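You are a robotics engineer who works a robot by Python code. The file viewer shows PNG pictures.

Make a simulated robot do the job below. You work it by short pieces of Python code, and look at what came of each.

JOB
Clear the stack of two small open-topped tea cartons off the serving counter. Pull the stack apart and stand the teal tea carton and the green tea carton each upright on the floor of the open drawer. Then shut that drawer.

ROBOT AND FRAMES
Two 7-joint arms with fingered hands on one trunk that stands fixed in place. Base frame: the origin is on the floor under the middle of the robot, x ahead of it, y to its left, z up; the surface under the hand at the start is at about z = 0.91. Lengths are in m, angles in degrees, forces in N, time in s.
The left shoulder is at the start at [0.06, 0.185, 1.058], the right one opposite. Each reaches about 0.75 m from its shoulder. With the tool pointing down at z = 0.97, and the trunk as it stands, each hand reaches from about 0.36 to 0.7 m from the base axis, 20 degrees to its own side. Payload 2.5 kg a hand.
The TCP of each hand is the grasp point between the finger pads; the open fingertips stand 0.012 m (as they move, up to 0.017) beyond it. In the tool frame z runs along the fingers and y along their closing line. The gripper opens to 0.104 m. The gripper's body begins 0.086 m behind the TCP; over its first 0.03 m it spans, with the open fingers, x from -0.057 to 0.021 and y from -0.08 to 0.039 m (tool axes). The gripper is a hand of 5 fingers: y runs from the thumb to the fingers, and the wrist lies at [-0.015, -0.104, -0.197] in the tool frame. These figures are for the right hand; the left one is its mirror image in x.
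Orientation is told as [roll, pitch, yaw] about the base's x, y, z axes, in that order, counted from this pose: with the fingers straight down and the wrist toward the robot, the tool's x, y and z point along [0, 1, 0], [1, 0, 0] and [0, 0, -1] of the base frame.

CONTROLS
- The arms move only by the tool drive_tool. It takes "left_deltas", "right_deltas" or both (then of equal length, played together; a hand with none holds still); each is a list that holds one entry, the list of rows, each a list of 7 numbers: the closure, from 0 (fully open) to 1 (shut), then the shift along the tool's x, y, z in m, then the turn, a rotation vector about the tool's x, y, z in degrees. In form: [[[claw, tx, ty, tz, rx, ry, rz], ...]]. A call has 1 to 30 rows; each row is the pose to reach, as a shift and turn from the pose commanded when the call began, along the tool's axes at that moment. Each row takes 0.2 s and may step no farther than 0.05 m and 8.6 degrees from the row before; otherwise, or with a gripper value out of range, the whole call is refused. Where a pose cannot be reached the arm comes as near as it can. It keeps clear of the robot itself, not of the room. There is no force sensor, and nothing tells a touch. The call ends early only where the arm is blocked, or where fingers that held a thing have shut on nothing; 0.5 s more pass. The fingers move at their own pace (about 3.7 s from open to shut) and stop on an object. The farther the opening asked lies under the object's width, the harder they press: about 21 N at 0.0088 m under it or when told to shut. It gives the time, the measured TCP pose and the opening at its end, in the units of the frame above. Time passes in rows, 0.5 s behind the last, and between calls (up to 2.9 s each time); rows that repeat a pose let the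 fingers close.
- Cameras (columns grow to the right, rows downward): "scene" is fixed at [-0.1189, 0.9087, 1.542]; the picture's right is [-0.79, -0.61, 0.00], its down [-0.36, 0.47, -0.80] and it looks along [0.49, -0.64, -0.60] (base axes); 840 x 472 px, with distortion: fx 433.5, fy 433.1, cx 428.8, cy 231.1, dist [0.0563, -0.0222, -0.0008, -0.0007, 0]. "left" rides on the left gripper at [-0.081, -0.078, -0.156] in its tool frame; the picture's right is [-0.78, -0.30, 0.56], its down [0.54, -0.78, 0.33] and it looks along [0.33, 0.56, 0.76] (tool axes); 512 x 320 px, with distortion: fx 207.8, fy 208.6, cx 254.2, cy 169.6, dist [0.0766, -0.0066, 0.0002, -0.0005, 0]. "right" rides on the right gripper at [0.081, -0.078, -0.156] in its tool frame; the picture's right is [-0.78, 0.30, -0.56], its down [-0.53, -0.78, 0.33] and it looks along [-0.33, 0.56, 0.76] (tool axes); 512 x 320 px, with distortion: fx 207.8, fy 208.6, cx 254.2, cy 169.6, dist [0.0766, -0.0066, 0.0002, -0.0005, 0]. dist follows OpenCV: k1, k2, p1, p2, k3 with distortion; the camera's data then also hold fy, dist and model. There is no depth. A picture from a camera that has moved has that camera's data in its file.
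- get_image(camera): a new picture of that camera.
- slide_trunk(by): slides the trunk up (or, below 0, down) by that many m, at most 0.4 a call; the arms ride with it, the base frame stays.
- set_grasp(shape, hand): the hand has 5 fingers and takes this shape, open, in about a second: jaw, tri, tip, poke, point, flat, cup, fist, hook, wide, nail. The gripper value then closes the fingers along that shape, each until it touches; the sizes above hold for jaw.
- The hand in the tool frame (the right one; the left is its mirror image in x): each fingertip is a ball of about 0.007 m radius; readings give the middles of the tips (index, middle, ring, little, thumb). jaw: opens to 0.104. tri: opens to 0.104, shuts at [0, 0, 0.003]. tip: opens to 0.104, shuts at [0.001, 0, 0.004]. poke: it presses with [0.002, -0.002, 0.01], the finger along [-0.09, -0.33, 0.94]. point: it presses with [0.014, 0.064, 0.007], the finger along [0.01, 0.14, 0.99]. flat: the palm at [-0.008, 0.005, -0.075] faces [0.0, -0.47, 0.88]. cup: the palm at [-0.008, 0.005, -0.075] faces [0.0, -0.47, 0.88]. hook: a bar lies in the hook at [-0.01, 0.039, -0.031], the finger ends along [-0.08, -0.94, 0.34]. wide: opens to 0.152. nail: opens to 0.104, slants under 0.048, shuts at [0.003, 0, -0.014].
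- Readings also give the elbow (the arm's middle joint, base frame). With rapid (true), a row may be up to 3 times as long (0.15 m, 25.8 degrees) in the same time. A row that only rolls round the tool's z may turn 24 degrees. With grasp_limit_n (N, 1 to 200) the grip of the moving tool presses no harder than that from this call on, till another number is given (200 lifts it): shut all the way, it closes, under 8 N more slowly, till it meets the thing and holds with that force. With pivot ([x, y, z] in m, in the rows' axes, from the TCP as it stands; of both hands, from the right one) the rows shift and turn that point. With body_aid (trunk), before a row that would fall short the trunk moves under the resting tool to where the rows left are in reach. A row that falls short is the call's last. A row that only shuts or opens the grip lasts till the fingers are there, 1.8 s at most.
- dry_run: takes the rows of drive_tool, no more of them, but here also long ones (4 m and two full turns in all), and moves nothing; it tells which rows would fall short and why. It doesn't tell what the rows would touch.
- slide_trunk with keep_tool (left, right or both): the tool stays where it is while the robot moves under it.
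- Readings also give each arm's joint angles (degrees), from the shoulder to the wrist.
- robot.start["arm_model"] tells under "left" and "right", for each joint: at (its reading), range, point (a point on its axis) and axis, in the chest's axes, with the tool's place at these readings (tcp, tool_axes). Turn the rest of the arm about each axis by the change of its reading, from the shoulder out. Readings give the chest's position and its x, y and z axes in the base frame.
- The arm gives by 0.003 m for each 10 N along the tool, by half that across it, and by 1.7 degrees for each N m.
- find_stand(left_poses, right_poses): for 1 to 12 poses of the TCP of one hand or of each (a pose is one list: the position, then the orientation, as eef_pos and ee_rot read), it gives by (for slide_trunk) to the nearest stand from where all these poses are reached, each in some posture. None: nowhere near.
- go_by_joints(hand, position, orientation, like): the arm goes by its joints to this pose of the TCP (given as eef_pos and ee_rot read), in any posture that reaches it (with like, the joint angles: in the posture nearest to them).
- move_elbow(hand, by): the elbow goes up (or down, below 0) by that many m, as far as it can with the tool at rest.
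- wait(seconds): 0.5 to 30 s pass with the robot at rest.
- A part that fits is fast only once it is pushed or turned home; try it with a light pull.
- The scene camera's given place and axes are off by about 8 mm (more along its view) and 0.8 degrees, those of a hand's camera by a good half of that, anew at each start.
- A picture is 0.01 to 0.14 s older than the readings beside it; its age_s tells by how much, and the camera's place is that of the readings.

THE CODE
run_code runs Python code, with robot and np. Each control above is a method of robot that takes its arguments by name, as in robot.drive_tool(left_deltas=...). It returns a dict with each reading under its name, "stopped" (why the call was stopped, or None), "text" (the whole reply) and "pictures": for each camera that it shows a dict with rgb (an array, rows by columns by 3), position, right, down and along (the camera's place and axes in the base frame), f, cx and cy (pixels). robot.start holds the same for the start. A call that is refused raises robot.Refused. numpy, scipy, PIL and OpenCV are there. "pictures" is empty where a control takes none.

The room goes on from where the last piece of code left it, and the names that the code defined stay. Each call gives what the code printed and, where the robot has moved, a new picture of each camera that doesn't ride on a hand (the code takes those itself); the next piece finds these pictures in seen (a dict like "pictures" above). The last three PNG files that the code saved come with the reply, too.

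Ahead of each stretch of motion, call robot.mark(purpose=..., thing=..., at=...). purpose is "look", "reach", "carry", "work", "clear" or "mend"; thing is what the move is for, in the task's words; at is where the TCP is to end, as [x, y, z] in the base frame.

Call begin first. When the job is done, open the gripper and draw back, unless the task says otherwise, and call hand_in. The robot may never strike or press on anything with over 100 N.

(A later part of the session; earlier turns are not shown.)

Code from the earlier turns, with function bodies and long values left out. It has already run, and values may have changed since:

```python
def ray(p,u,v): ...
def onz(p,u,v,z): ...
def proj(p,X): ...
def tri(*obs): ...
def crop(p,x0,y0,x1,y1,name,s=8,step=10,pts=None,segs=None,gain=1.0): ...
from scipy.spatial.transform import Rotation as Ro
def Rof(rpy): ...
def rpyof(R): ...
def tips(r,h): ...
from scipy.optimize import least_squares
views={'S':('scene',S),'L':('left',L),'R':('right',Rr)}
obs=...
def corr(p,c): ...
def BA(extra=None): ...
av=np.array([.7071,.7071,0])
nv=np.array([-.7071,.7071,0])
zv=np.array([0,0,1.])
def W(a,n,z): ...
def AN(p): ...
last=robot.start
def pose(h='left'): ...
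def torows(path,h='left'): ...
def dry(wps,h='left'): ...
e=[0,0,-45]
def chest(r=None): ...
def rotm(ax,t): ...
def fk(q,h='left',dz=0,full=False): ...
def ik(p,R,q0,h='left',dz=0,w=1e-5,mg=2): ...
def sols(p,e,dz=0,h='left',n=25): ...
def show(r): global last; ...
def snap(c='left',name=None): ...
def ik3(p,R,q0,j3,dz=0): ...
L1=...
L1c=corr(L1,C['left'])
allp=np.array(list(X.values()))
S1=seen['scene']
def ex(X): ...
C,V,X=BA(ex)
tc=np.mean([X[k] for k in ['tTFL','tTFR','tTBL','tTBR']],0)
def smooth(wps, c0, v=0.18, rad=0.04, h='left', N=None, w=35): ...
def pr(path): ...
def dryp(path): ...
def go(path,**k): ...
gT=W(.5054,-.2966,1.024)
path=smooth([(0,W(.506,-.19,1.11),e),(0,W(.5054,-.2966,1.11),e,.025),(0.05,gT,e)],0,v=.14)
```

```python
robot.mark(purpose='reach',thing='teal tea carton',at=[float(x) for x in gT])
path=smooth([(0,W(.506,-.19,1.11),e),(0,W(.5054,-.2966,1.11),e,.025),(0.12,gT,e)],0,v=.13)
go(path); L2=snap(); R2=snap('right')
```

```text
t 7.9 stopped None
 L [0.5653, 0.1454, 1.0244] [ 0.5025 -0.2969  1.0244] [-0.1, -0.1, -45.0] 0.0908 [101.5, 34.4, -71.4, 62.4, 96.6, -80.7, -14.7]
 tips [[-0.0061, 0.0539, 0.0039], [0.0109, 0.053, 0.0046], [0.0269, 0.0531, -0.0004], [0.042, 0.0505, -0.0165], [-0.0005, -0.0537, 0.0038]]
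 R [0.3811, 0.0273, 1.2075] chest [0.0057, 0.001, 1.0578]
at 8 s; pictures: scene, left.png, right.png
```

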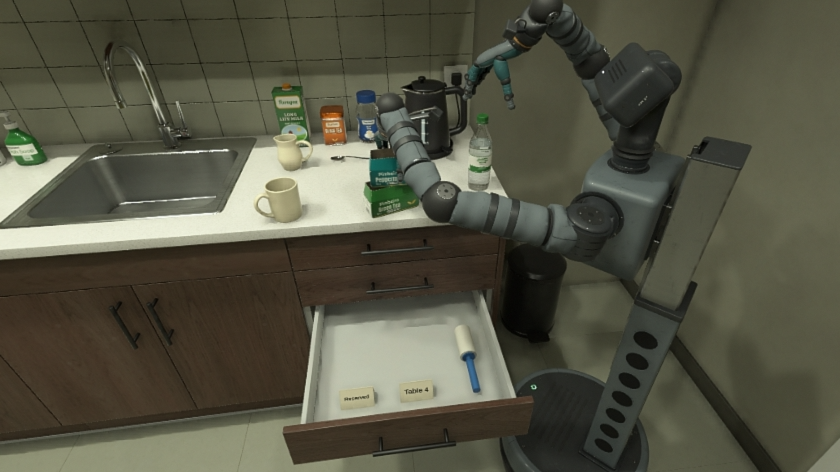

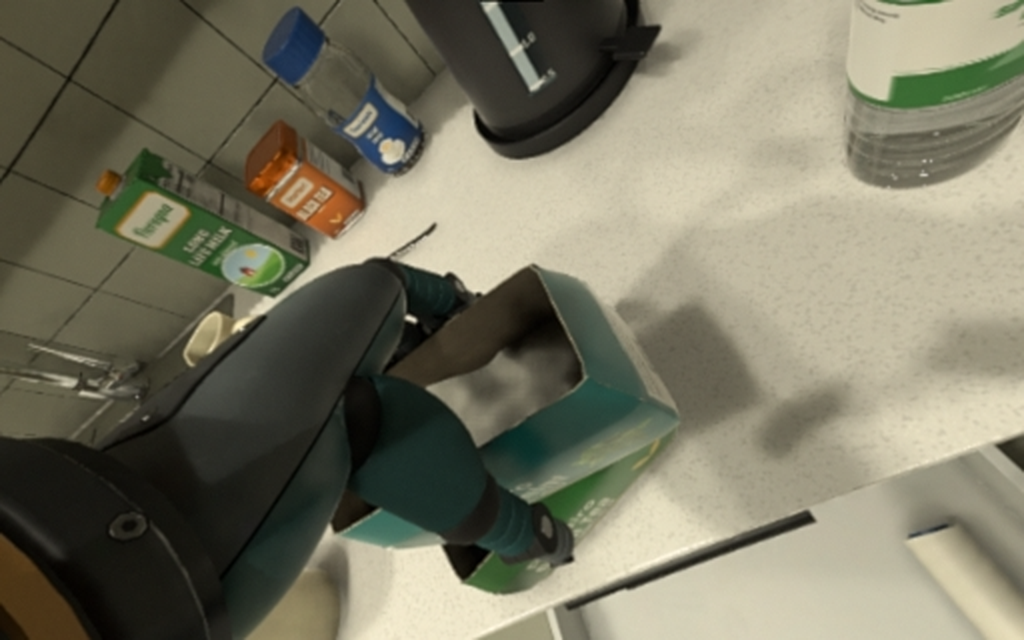

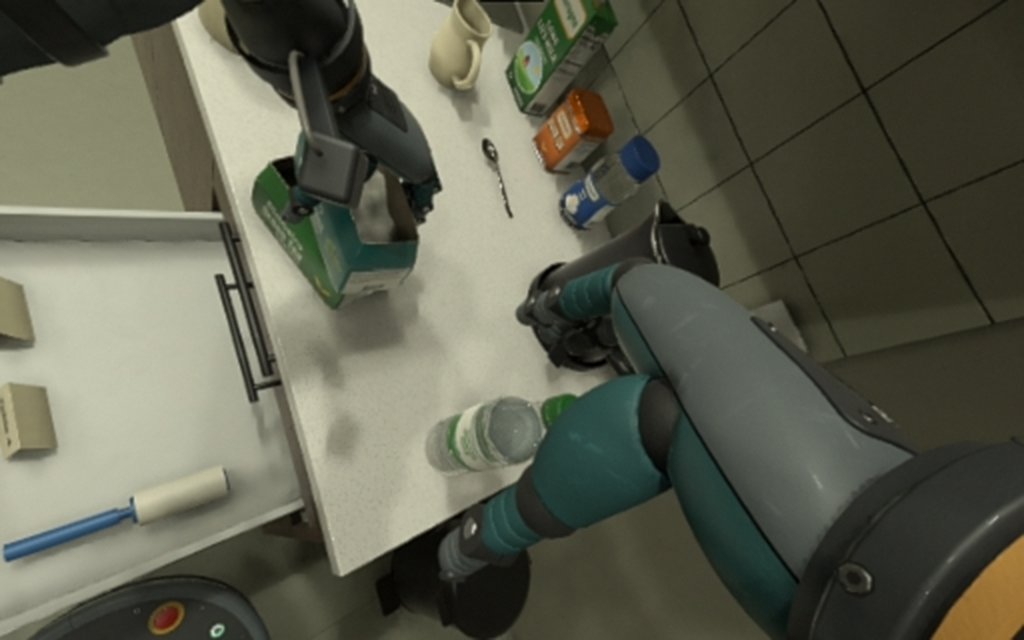

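```python
L2c=corr(L2,C['left'])
print(proj(L2c,[X[k] for k in ['tTBR','tTFR','tTFL','tBFR','gTFL']])*2)
robot.mark(purpose='reach',thing='teal tea carton',at=[float(x) for x in last['left_eef_pos']])
r=robot.drive_tool(left_deltas=[[[1,0,0,0,0,0,0]]],grasp_limit_n=8); show(r)
L3=snap(); R3=snap('right')
crop(corr(R3,C['right']),115,35,235,165,'right.png',6,pts=tips(last,'left'),gain=1.5)
crop(corr(L3,C['left']),150,110,360,310,'left.png',5,pts=np.vstack([tips(last,'left')]+[X[k] for k in ['tTBR','tTFR','tTFL','tBFR','gTFL']]),gain=1.5)
```

```text
[[529.7285 262.2717]
 [583.1417 372.5151]
 [327.0395 533.4243]
 [680.8942 419.8205]
 [460.3048 586.5539]]
t 10.0 stopped None
 L [0.5654, 0.1457, 1.0245] [ 0.5028 -0.2968  1.0245] [-0.1, -0.1, -45.0] 0.0613 [101.5, 34.3, -71.4, 62.2, 96.6, -80.7, -14.8]
 tips [[-0.006, 0.0358, 0.0044], [0.0112, 0.0364, 0.0039], [0.0271, 0.0349, 0.0003], [0.043, 0.0423, -0.0127], [0.0004, -0.0406, 0.0032]]
 R [0.3812, 0.0274, 1.2075] chest [0.0056, 0.0011, 1.0579]
at 10 s; pictures: scene, right.png, left.png
```

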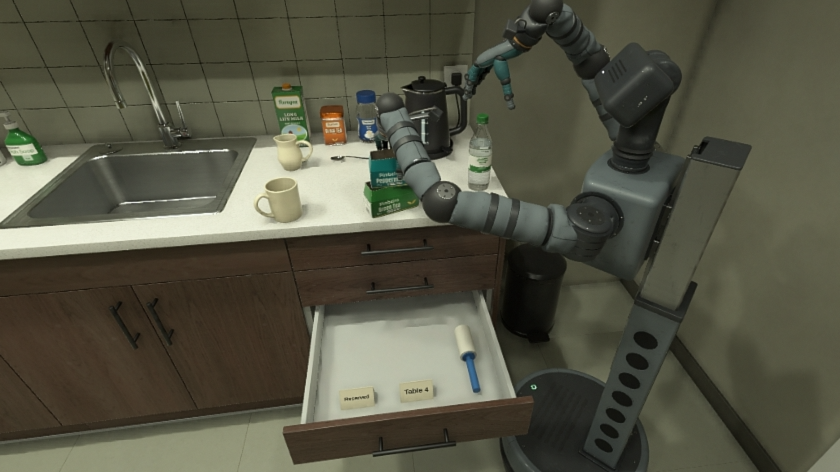

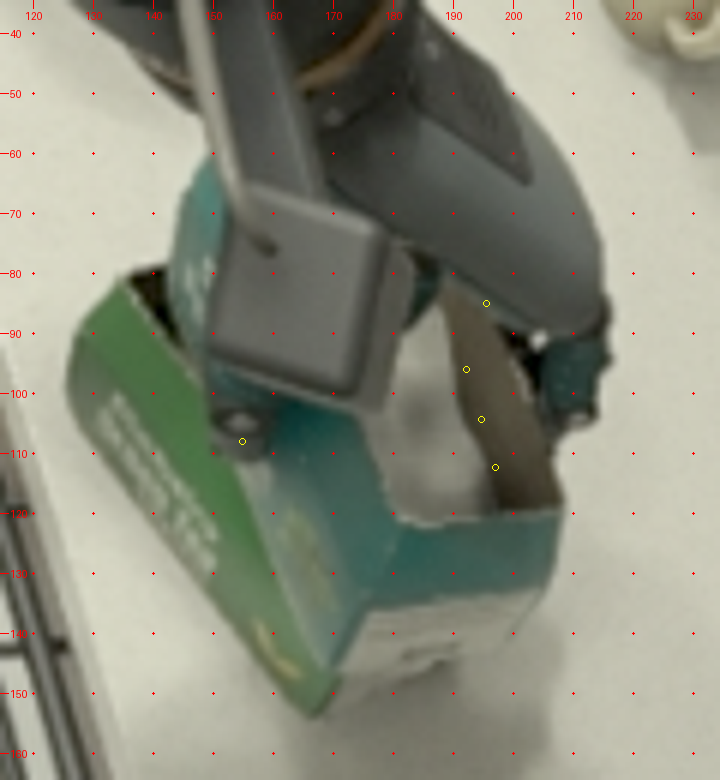

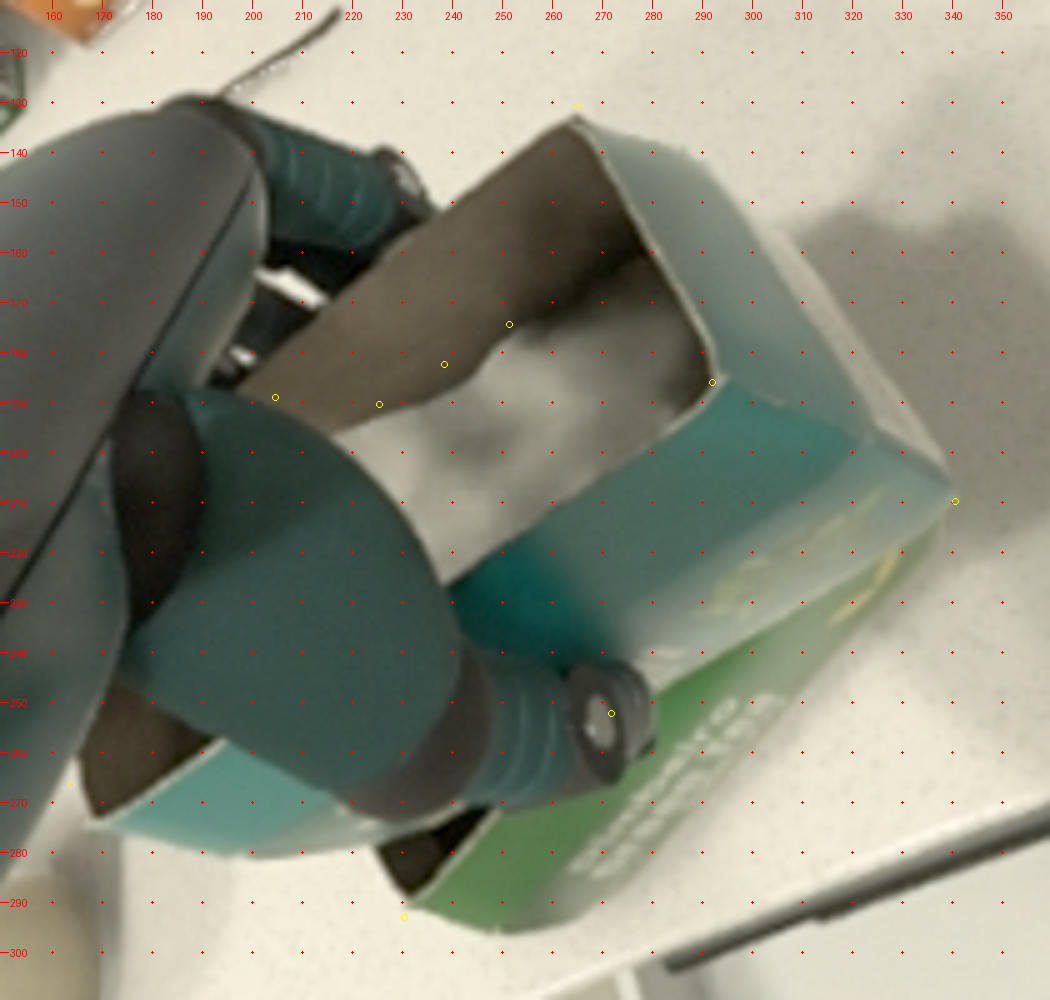

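```python
pT=W(.455,-.122,.516)
robot.mark(purpose='carry',thing='teal tea carton',at=[float(x) for x in pT])
gTm=pose()
path=smooth([(1,gTm[0]+.022*zv,e,.015),(1,gTm[0]+.036*zv+.015*nv,e)],1,v=.08,N=5)
go(path); L4=snap(); R4=snap('right')
crop(corr(L4,C['left']),150,110,360,310,'left.png',5,pts=tips(last,'left'),gain=1.5)
```

```text
t 11.4 stopped None
 L [0.5536, 0.1561, 1.06] [ 0.5018 -0.2811  1.06  ] [-0.2, 0.4, -45.1] 0.0614 [105.8, 33.9, -69.8, 59.3, 97.4, -86.3, -15.4]
 tips [[-0.006, 0.0358, 0.0044], [0.0112, 0.0364, 0.0039], [0.0271, 0.0349, 0.0003], [0.0428, 0.0394, -0.0113], [0.0004, -0.0406, 0.0032]]
 R [0.3813, 0.0274, 1.2075] chest [0.0058, 0.0011, 1.0578]
at 11 s; pictures: scene, right.png, left.png
```

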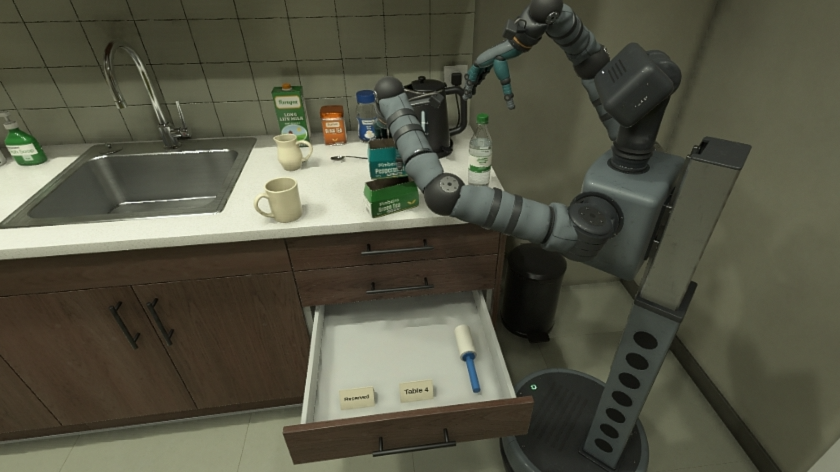

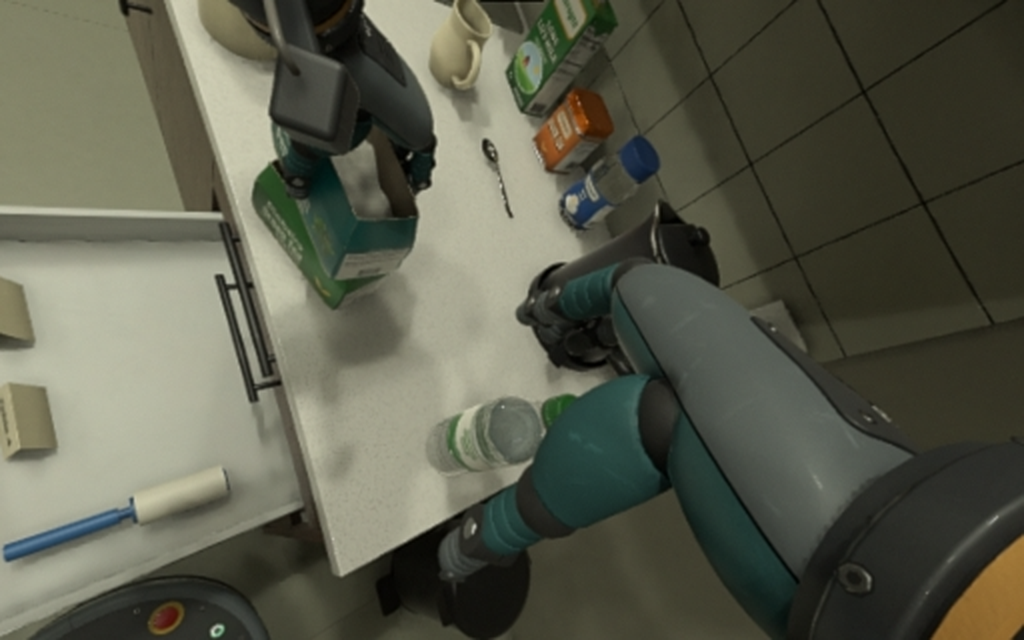

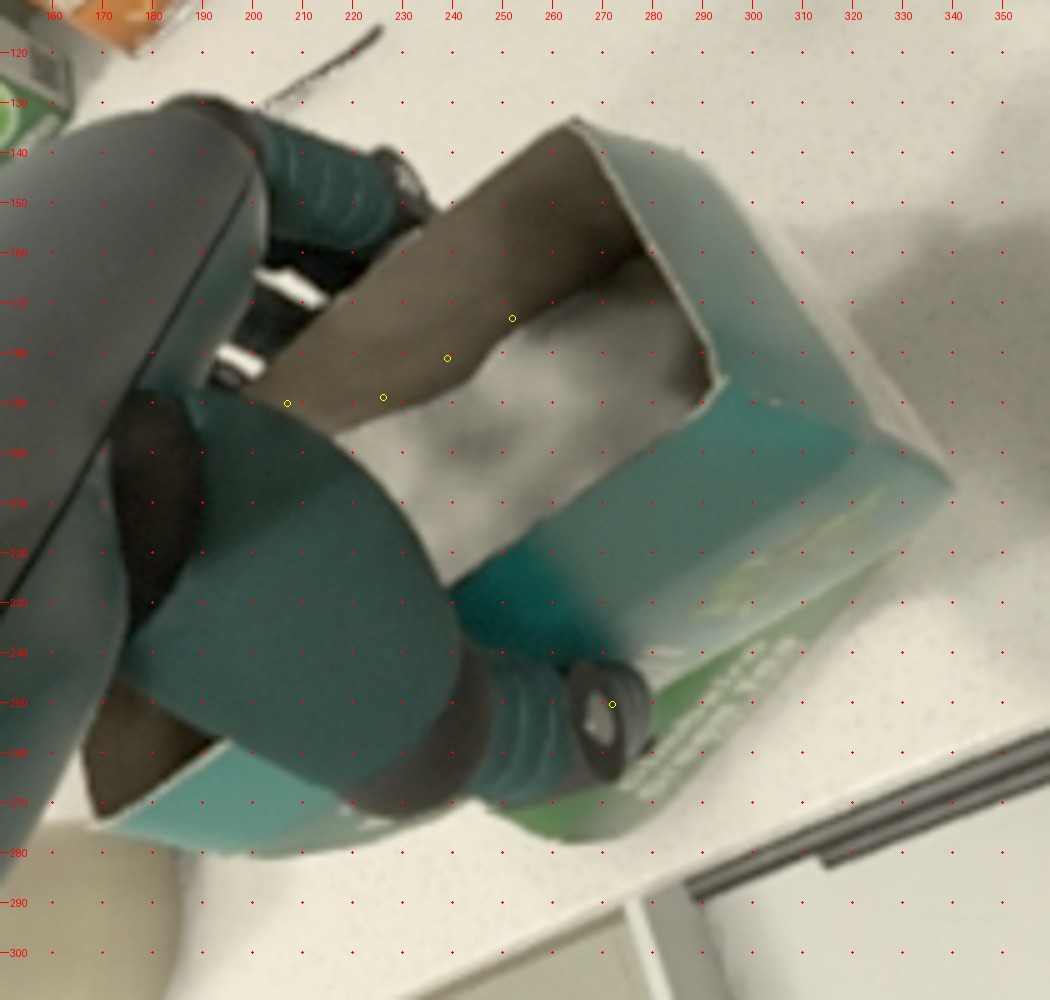

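```python
Rcmd=Rof([-.05,.1,-45])
def pose(h='left'): return np.array(last[h+'_eef_pos']),(Rcmd if h=='left' else Rof(last[h+'_ee_rot']))
def go(path,**k):
    global Rcmd
    r=robot.drive_tool(left_deltas=[torows(path)],**k); show(r)
    Rcmd=path[-1][2] if r['stopped'] is None else Rof(r['left_ee_rot'])
    return r
path=smooth([(1,W(.47,-.112,1.05),e,.075),(1,W(.456,-.112,.65),e),(1,W(.455,-.121,.538),e)],1,v=.17)
pr(path)
t=robot.dry_run(left_deltas=[torows(path)])['text'];print(t)
if t.startswith('every row'):
    robot.mark(purpose='carry',thing='teal tea carton',at=[float(x) for x in pT])
    go(path); L5=snap(); R5=snap('right')
```

```text
1.0 [ 0.5001 -0.2721  1.0595] [ -0.    0.1 -45. ]
   1.0 [ 0.496  -0.2501  1.0582] [ -0.    0.1 -45. ]
   1.0 [ 0.4899 -0.2179  1.0563] [ -0.    0.1 -45. ]
   1.0 [ 0.4839 -0.1857  1.0544] [ -0.   0. -45.]
   1.0 [ 0.4778 -0.1542  1.048 ] [ -0.   0. -45.]
   1.0 [ 0.4723 -0.1281  1.0295] [ -0.   0. -45.]
   1.0 [ 0.4687 -0.1146  1.0002] [ -0.   0. -45.]
   1.0 [ 0.4671 -0.112   0.9676] [  0.   0. -45.]
   1.0 [ 0.466  -0.112   0.9348] [  0.   0. -45.]
   1.0 [ 0.4648 -0.112   0.902 ] [  0.   0. -45.]
   1.0 [ 0.4637 -0.112   0.8692] [  0.   0. -45.]
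   1.0 [ 0.4625 -0.112   0.8364] [  0.   0. -45.]
   1.0 [ 0.4614 -0.112   0.8035] [  0.   0. -45.]
   1.0 [ 0.4602 -0.112   0.7707] [  0.   0. -45.]
   1.0 [ 0.4591 -0.112   0.7379] [  0.   0. -45.]
   1.0 [ 0.4579 -0.112   0.7051] [  0.   0. -45.]
   1.0 [ 0.4568 -0.1122  0.6723] [  0.   0. -45.]
   1.0 [ 0.456  -0.1133  0.6395] [  0.   0. -45.]
   1.0 [ 0.4556 -0.1155  0.6067] [  0.   0. -45.]
   1.0 [ 0.4553 -0.1178  0.5773] [  0.   0. -45.]
   1.0 [ 0.4552 -0.1196  0.556 ] [  0.   0. -45.]
   1.0 [ 0.455  -0.1206  0.5429] [  0.   0. -45.]
   1.0 [ 0.455 -0.121  0.538] [  0.   0. -45.]
every row is in reach
left fingertips at the last pose, as now bent (base frame): [[0.429, 0.208, 0.535], [0.441, 0.22, 0.535], [0.452, 0.232, 0.539], [0.466, 0.241, 0.551], [0.38, 0.266, 0.536]]
t 16.9 stopped None
 L [0.4084, 0.2377, 0.5387] [ 0.4569 -0.1207  0.5387] [-0.2, 0.3, -45.0] 0.0604 [37.7, 52.3, -83.6, 71.9, 109.5, -16.0, -56.1]
 tips [[-0.006, 0.0358, 0.0044], [0.0112, 0.0364, 0.0039], [0.0271, 0.0349, 0.0003], [0.0428, 0.0394, -0.0113], [0.0004, -0.0406, 0.0032]]
 R [0.3812, 0.0274, 1.2074] chest [0.003, 0.0027, 1.058]
at 17 s; pictures: scene, left.png, right.png
```

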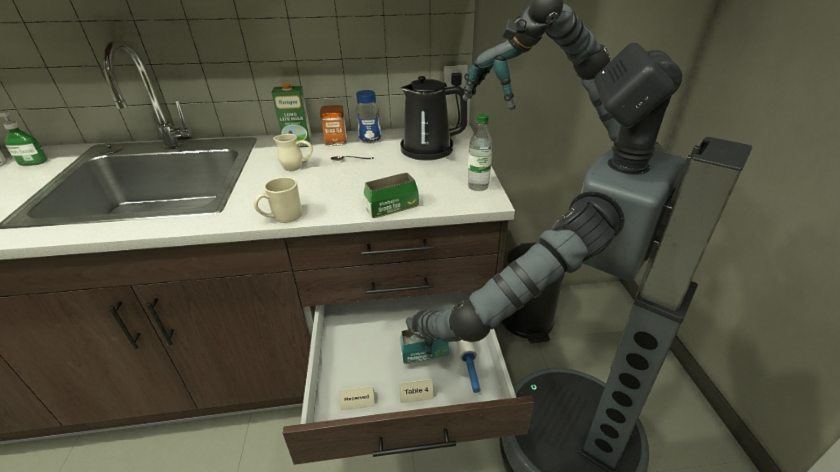

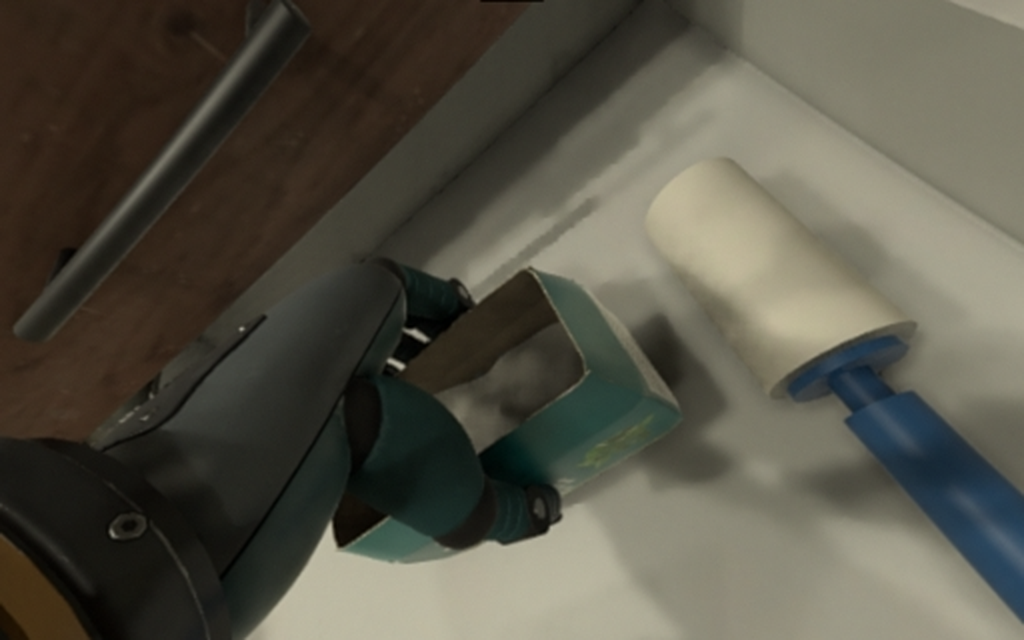

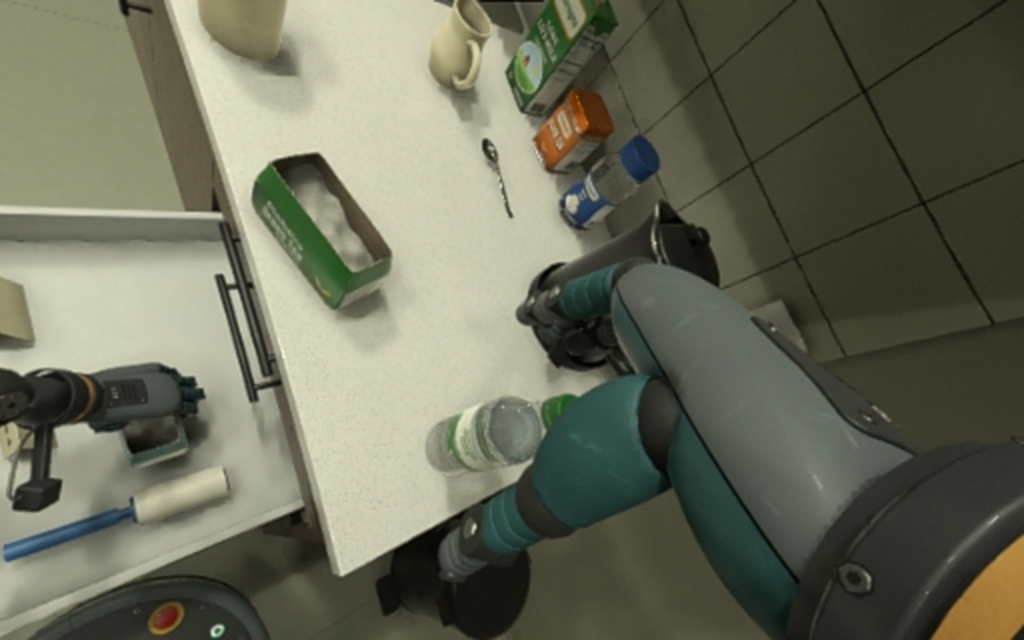

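```python
L5c=corr(L5,C['left']);R5c=corr(R5,C['right']);S5=seen['scene'];S5c=corr(S5,C['scene'])
print(proj(L5c,[X['h2l'],X['h2r']]))
def circ(c,r): return [c+r*(np.cos(t)*av+np.sin(t)*zv) for t in np.linspace(0,2*np.pi,24)]
# roller axis from silhouette planes in several views
sil=[(L5c,(365.5,80.5),(457,163)),(L5c,(324,115.5),(386,197.5)),(V['L1'],(391.7,196.3),(419,229)),(V['L1'],(408.5,188),(437.3,222)),(V['L'],(458.6,190.5),(452,223)),(V['L'],(484.3,195),(477,229)),(V['S'],(454.3,329),(459.8,356)),(V['S'],(468.3,327),(475.3,354)),(V['R'],(110,233),(65,248.3)),(V['R'],(113.8,246),(69,262))]
def f(x):
    c=W(x[0],-.14,x[1]);d=nv+x[2]*av;r=[]
    for p,*uvs in sil:
        for uv in uvs:
            o,q=ray(p,*uv);m=np.cross(d,q);m/=np.linalg.norm(m);r.append((abs((c-o)@m)-x[3])/np.linalg.norm(c-o))
    return r
o=least_squares(f,[.34,.505,0,.023]);print(o.x,'floor',o.x[1]-o.x[3],np.array(o.fun)*208)
crop(L5c,150,60,470,310,'a.png',4,20,pts=circ(W(o.x[0]+.05*o.x[2],-.089,o.x[1]),o.x[3]),gain=1.5)
crop(R5c,115,65,205,160,'b.png',10,pts=[X[k] for k in X if k[0]=='g'],gain=1.3)
crop(S5c,355,165,430,225,'c.png',12,pts=[X[k] for k in X if k[0]=='g'],gain=1.3)
```

```text
[[  6.9187 166.9518]
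 [139.4292   3.2513]]
[0.3397 0.5149 0.0024 0.022 ] floor 0.49285360671635 [ 0.1071  0.2187 -0.2514 -0.0045  0.7042  0.2838 -0.1934 -0.9067  0.4982
  0.3452  0.2847  0.0159  0.0604  0.3055 -0.1095 -0.1289 -0.1593 -1.0174
 -0.1819  0.0033]
at 17 s; pictures: a.png, b.png, c.png
```

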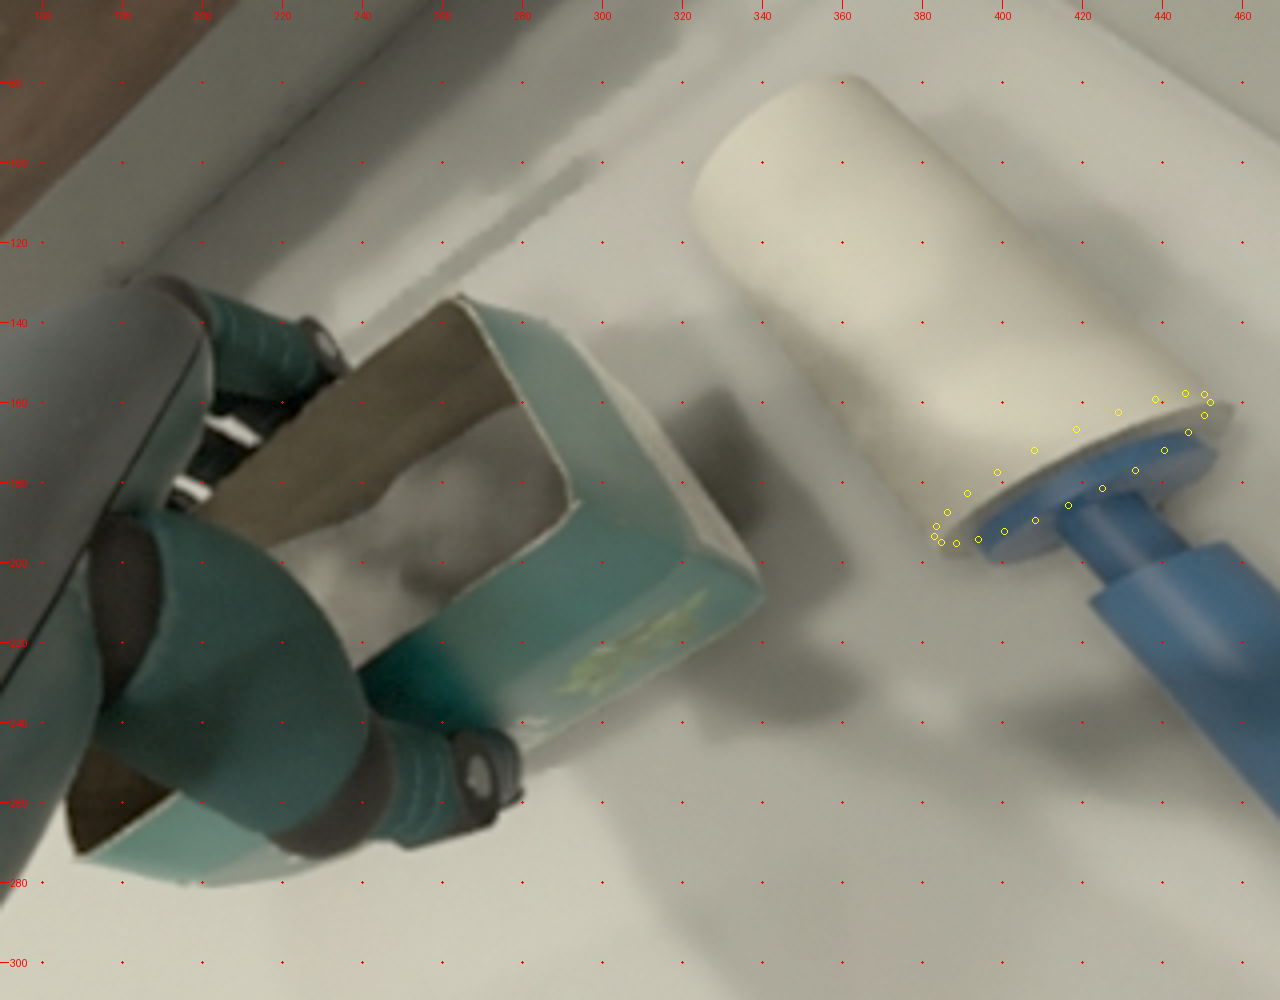

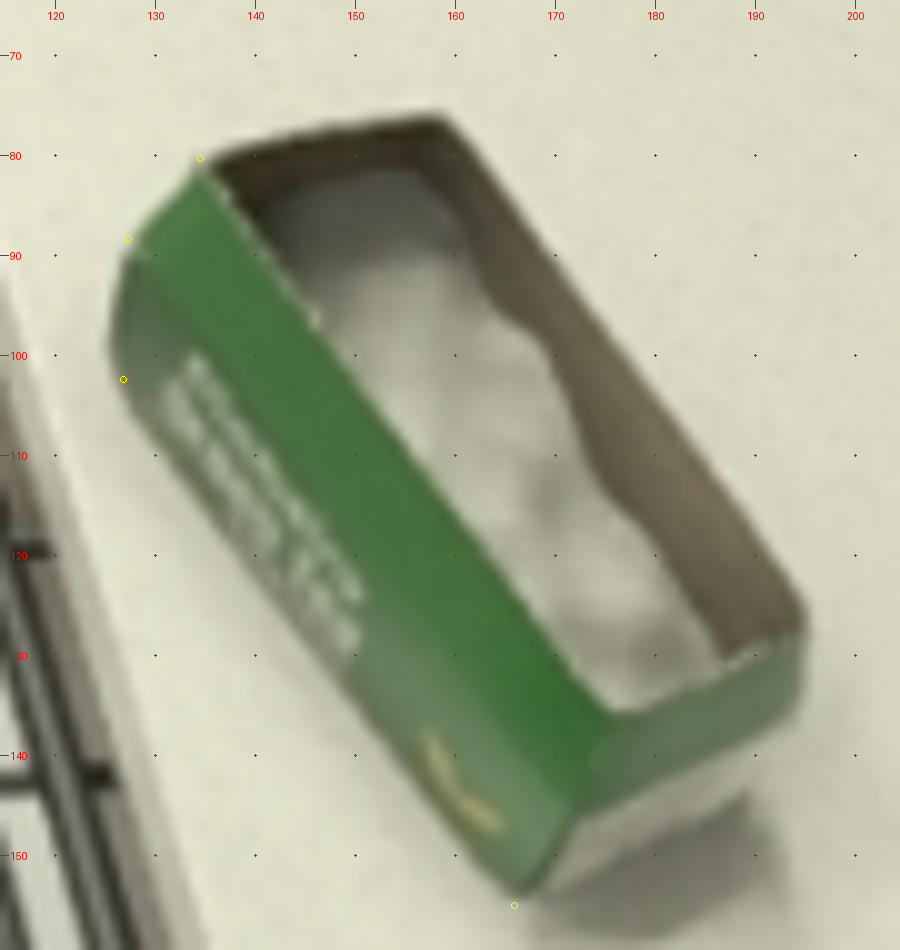

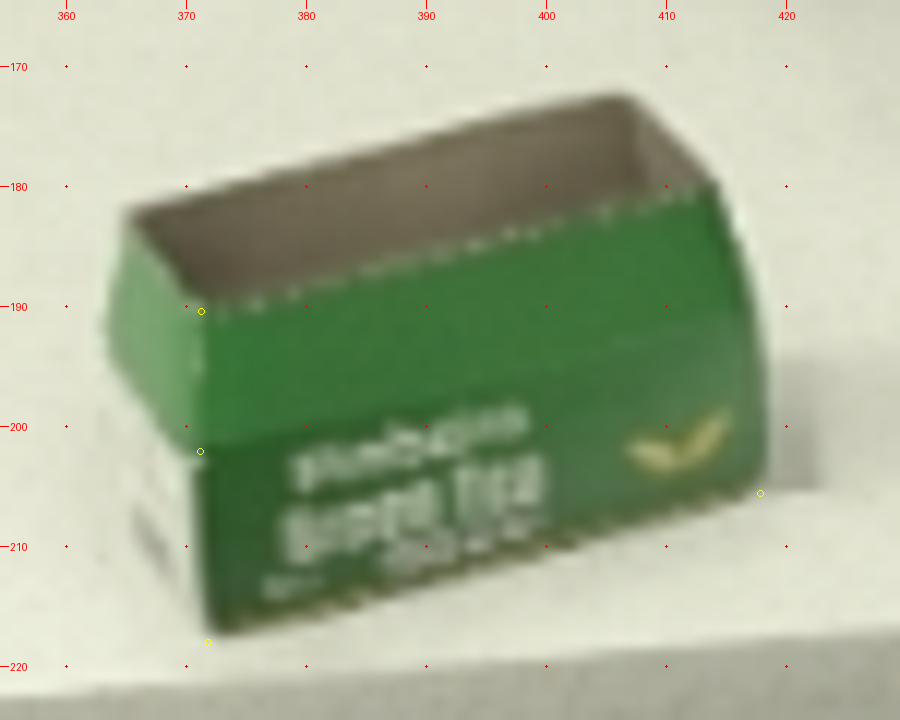

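```python
crop(L5c,0,0,260,190,'a.png',5,10,pts=[X['h2l'],X['h2r']],gain=1.8)
crop(L5c,270,0,512,210,'b.png',5,10,gain=1.2)
crop(V['L1'],380,135,512,285,'c.png',7,10,gain=1.0)
```

```text
at 17 s; pictures: a.png, b.png, c.png
```

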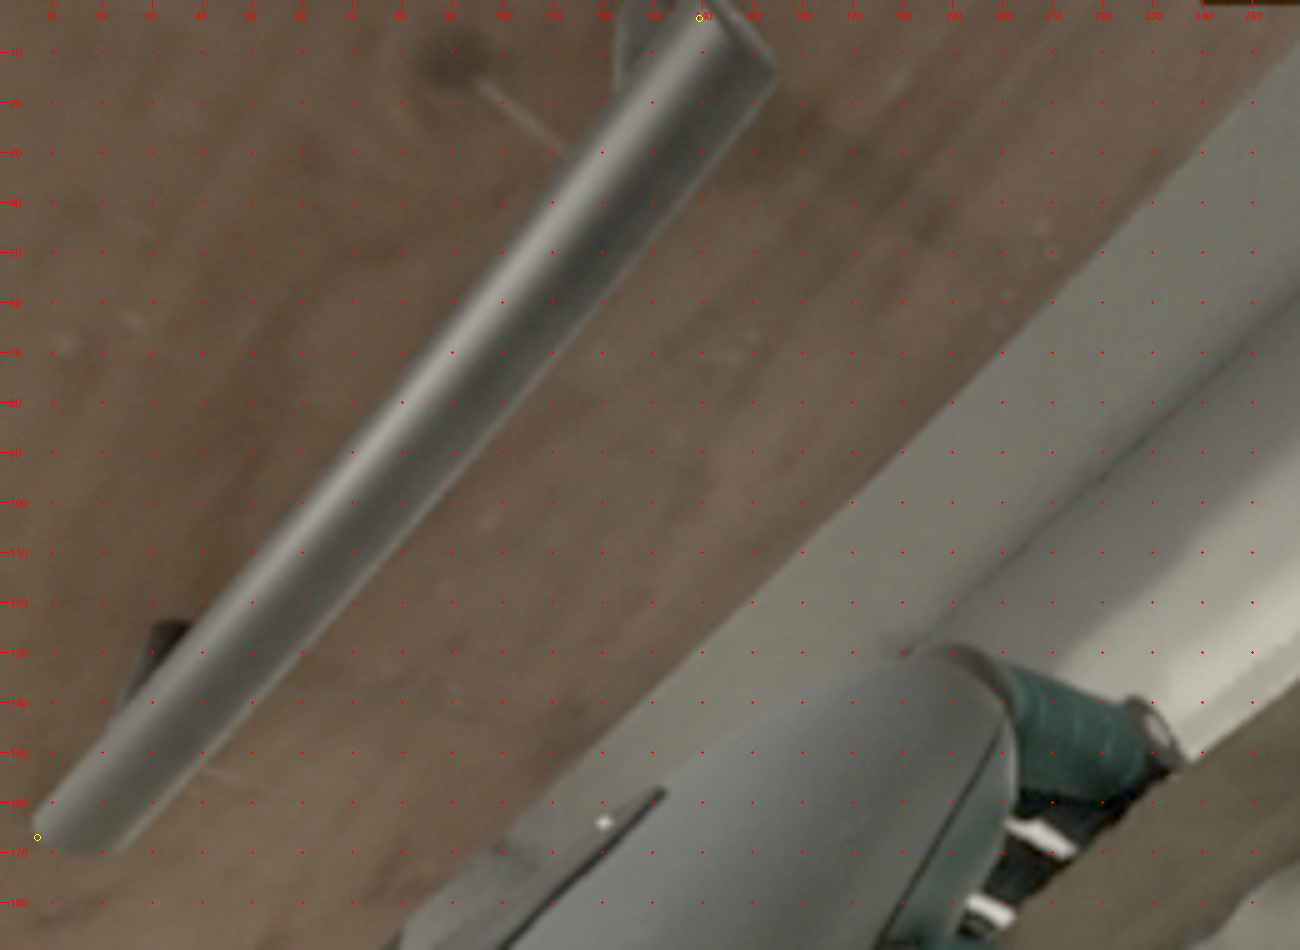

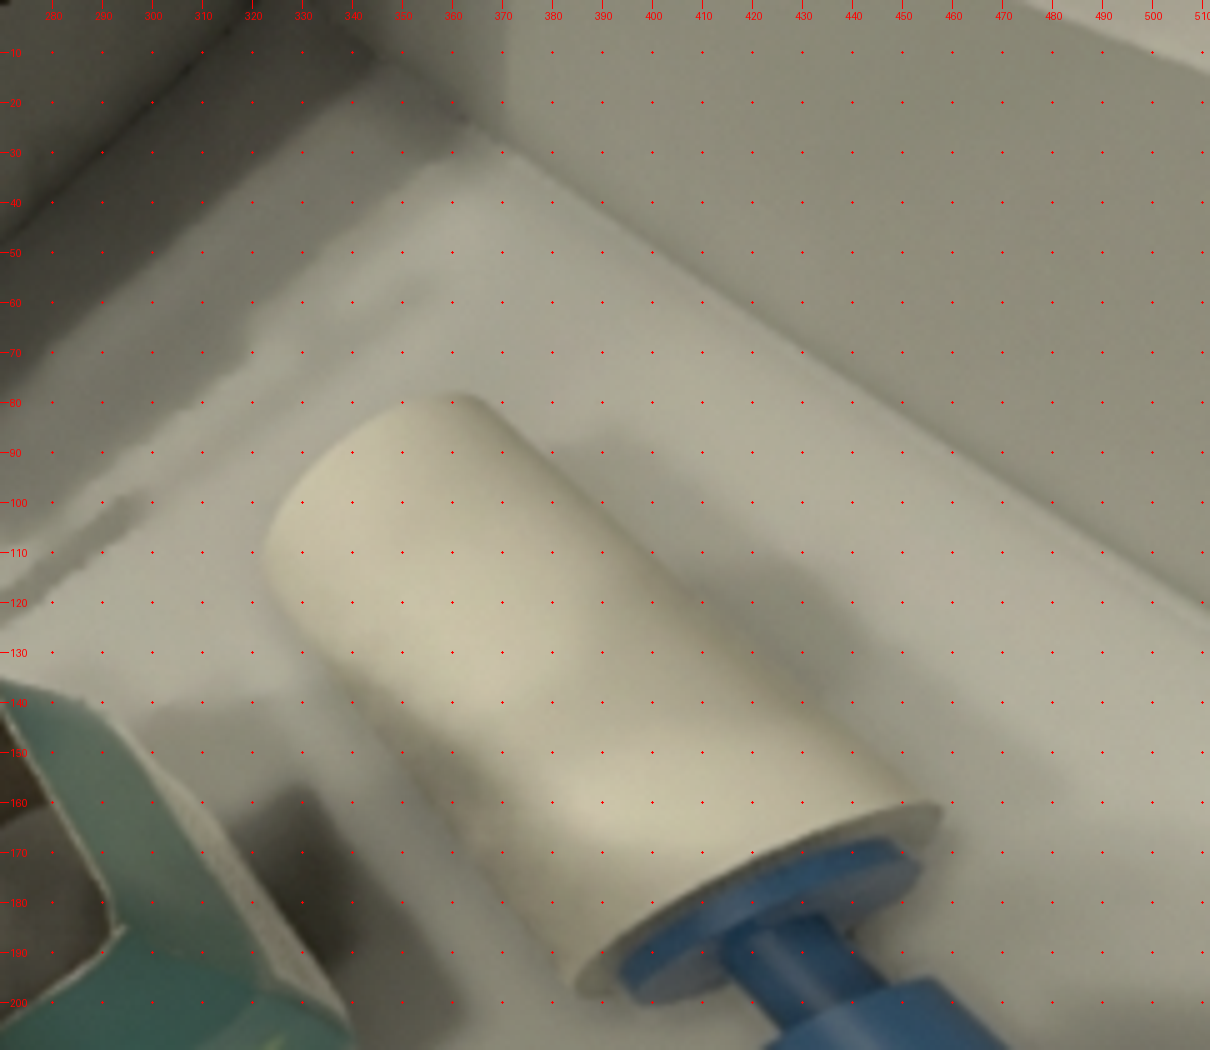

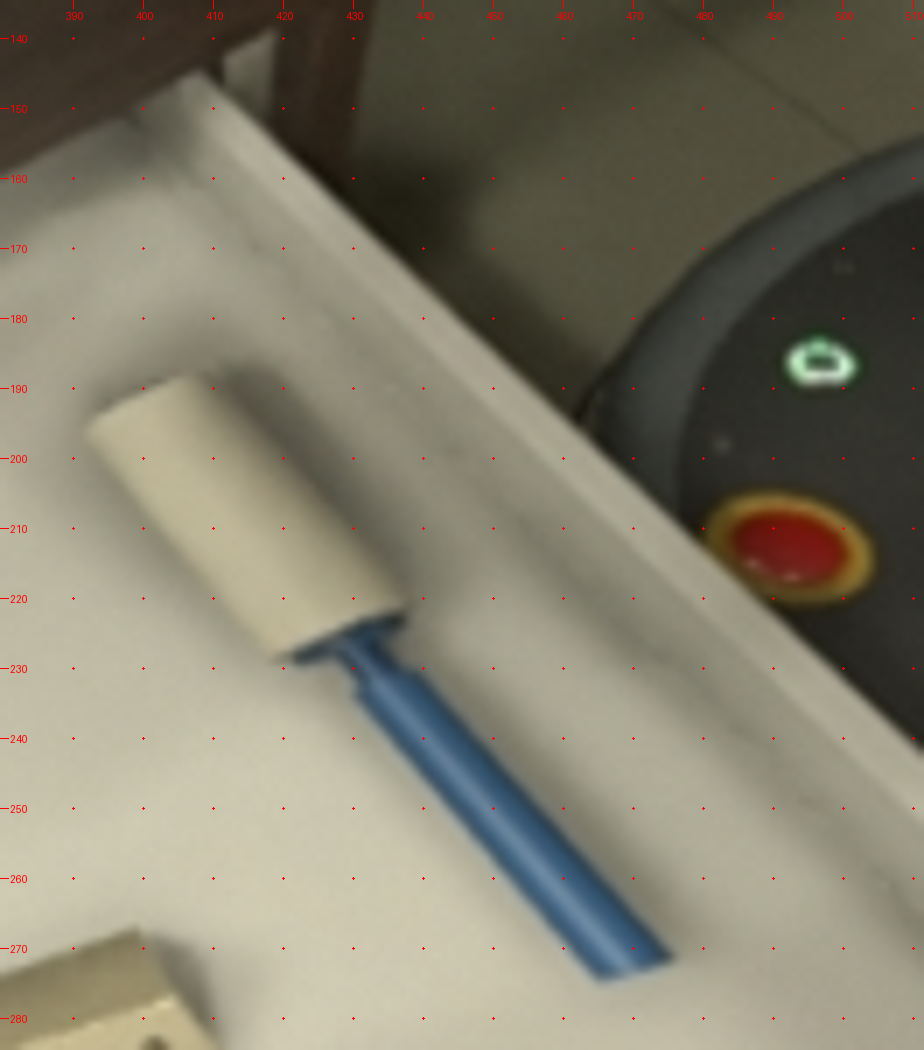

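```python
views['L5']=('left',L5)
obs['h2l']['L5']=(15,166.5);obs['h2r']['L5']=(146.5,4)
obs['gTBL']=dict(S=(365,182),R=(159,75.5));obs['gTBR']=dict(S=(407,172),R=(195.8,127));obs['gTFR']=dict(S=(414.3,180),R=(175.3,136.5))
C,V,X=BA(ex)
for c in C: print(c,C[c][:3],np.degrees(C[c][3:]))
for n in ['h1l','h2l','h2r','h3l','h3r','rol','t4br','dfl','tTFL','gTFL','gTFR','gTBL','gTBR','gBFL','corner']: print(n,AN(X[n]))
for z in [.475,.485,.495]:
    print('z',z)
    for k,uvs in [('L5',[(380,36),(440,75),(505,118)]),('L1',[(400,151.5),(440,193),(480,232)]),('L',[(500,264),(494,310)]),('S',[(476,307),(473,295)])]:
        print('  ',k,[AN(onz(V[k],*uv,z))[0].round(4) for uv in uvs])
far=[('L5',uv) for uv in [(322.3,110),(329,95),(340,85.5),(352,79),(362,78.3)]]+[('L1',(394,193)),('L1',(400,190)),('L1',(406,188)),('R',(111,236)),('R',(113,243)),('L',(463,189)),('L',(475,190.5)),('S',(457,325.7)),('S',(463,324.3))]
near=[('L5',uv) for uv in [(384,196),(392,187.5),(405,177),(420,168.5),(440,161.5),(457.5,161)]]+[('L1',(419,228.7)),('L1',(428,224)),('L1',(437,221.5)),('R',(66.5,249)),('R',(69,261)),('L',(453,222.5)),('L',(476,228.7)),('S',(467,350.7))]
sil2=[({id(L5c):V['L5']}.get(id(s[0])) or V[k],)+s[1:] for s,k in zip(sil,['L5','L5','L1','L1','L','L','S','S','R','R'])]
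def f(x):
    c=W(x[0],-.14,x[1]);d=nv+x[2]*av+x[6]*zv;d/=np.linalg.norm(d);r=[]
    for p,*uvs in sil2:
        for uv in uvs:
            o,q=ray(p,*uv);m=np.cross(d,q);m/=np.linalg.norm(m);r.append((abs((c-o)@m)-x[3])/np.linalg.norm(c-o)*208)
    u1=np.cross(d,zv);u1/=np.linalg.norm(u1);u2=np.cross(u1,d);t=np.linspace(-.6,np.pi+.6,600)
    for s,ob in [(x[4],far),(x[5],near)]:
        ci=c+s*d+x[3]*(np.outer(np.cos(t),u1)+np.outer(np.sin(t),u2))
        for k,uv in ob: r.append(np.linalg.norm(proj(V[k],ci)-uv,axis=1).min())
    return r
o=least_squares(f,[.34,.505,0,.023,-.05,.05,0],x_scale=.01);print(o.x,'floor',o.x[1]-o.x[3],np.abs(o.fun).max())
```

```text
res gMFL R [ 0.2996 -1.3086]
  res gBFL R [-0.2803 -2.3045]
scene [ 0.011  -0.0089  0.002 ] [ 1.0599 -0.4777  0.322 ]
left [-0.0014 -0.0001 -0.0017] [-0.0244  0.3955  0.0072]
right [ 0.0001  0.0001 -0.0038] [-0.6355  0.3336 -0.1558]
h1l [ 0.6226 -0.232   0.8058]
h2l [ 0.6223 -0.2322  0.6584]
h2r [ 0.4221 -0.2318  0.6596]
h3l [0.623  0.1679 0.5103]
h3r [0.423  0.1683 0.5109]
rol [0.3391 0.0248 0.4994]
t4br [0.4568 0.017  0.4767]
dfl [0.8215 0.1261 0.5798]
tTFL [ 0.5711 -0.2738  1.0689]
gTFL [ 0.5771 -0.249   0.9899]
gTFR [ 0.4627 -0.2898  0.9888]
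gTBL [ 0.5934 -0.2956  0.991 ]
gTBR [ 0.4793 -0.3366  0.9903]
gBFL [ 0.5826 -0.2452  0.9088]
corner [ 0.1998 -0.2298  0.909 ]
z 0.475
   L5 [np.float64(0.2641), np.float64(0.2631), np.float64(0.264)]
   L1 [np.float64(0.2611), np.float64(0.2627), np.float64(0.2616)]
   L [np.float64(0.2659), np.float64(0.2661)]
   S [np.float64(0.2656), np.float64(0.2636)]
z 0.485
   L5 [np.float64(0.2692), np.float64(0.2682), np.float64(0.2691)]
   L1 [np.float64(0.2633), np.float64(0.2649), np.float64(0.2638)]
   L [np.float64(0.2677), np.float64(0.268)]
   S [np.float64(0.2682), np.float64(0.2663)]
z 0.495
   L5 [np.float64(0.2743), np.float64(0.2733), np.float64(0.2741)]
   L1 [np.float64(0.2654), np.float64(0.267), np.float64(0.2659)]
   L [np.float64(0.2695), np.float64(0.2698)]
   S [np.float64(0.2708), np.float64(0.2689)]
[ 0.3383  0.5036  0.0047  0.0237 -0.0496  0.0505  0.0117] floor 0.4798785844653615 1.253046282884285
at 17 s; pictures: none, as the robot has not moved
```

```python
pT=W(.456,-.121,.513)
robot.mark(purpose='carry',thing='teal tea carton',at=[float(x) for x in pT])
go(smooth([(1,pT,e)],1,v=.05,N=6)); L6=snap()
crop(corr(L6,C['left']),150,60,470,310,'a.png',4,20,gain=1.5)
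```

```text
t 18.6 stopped None
 L [0.4078, 0.2375, 0.5141] [ 0.4563 -0.1204  0.5141] [0.0, 0.3, -45.0] 0.0593 [32.4, 47.4, -76.8, 64.1, 114.0, -18.2, -66.0]
 tips [[-0.006, 0.0358, 0.0044], [0.0112, 0.0364, 0.0039], [0.0271, 0.0349, 0.0003], [0.0428, 0.0394, -0.0113], [0.0004, -0.0406, 0.0032]]
 R [0.3812, 0.0273, 1.2075] chest [0.003, 0.0026, 1.058]
at 19 s; pictures: scene, left.png, a.png
```

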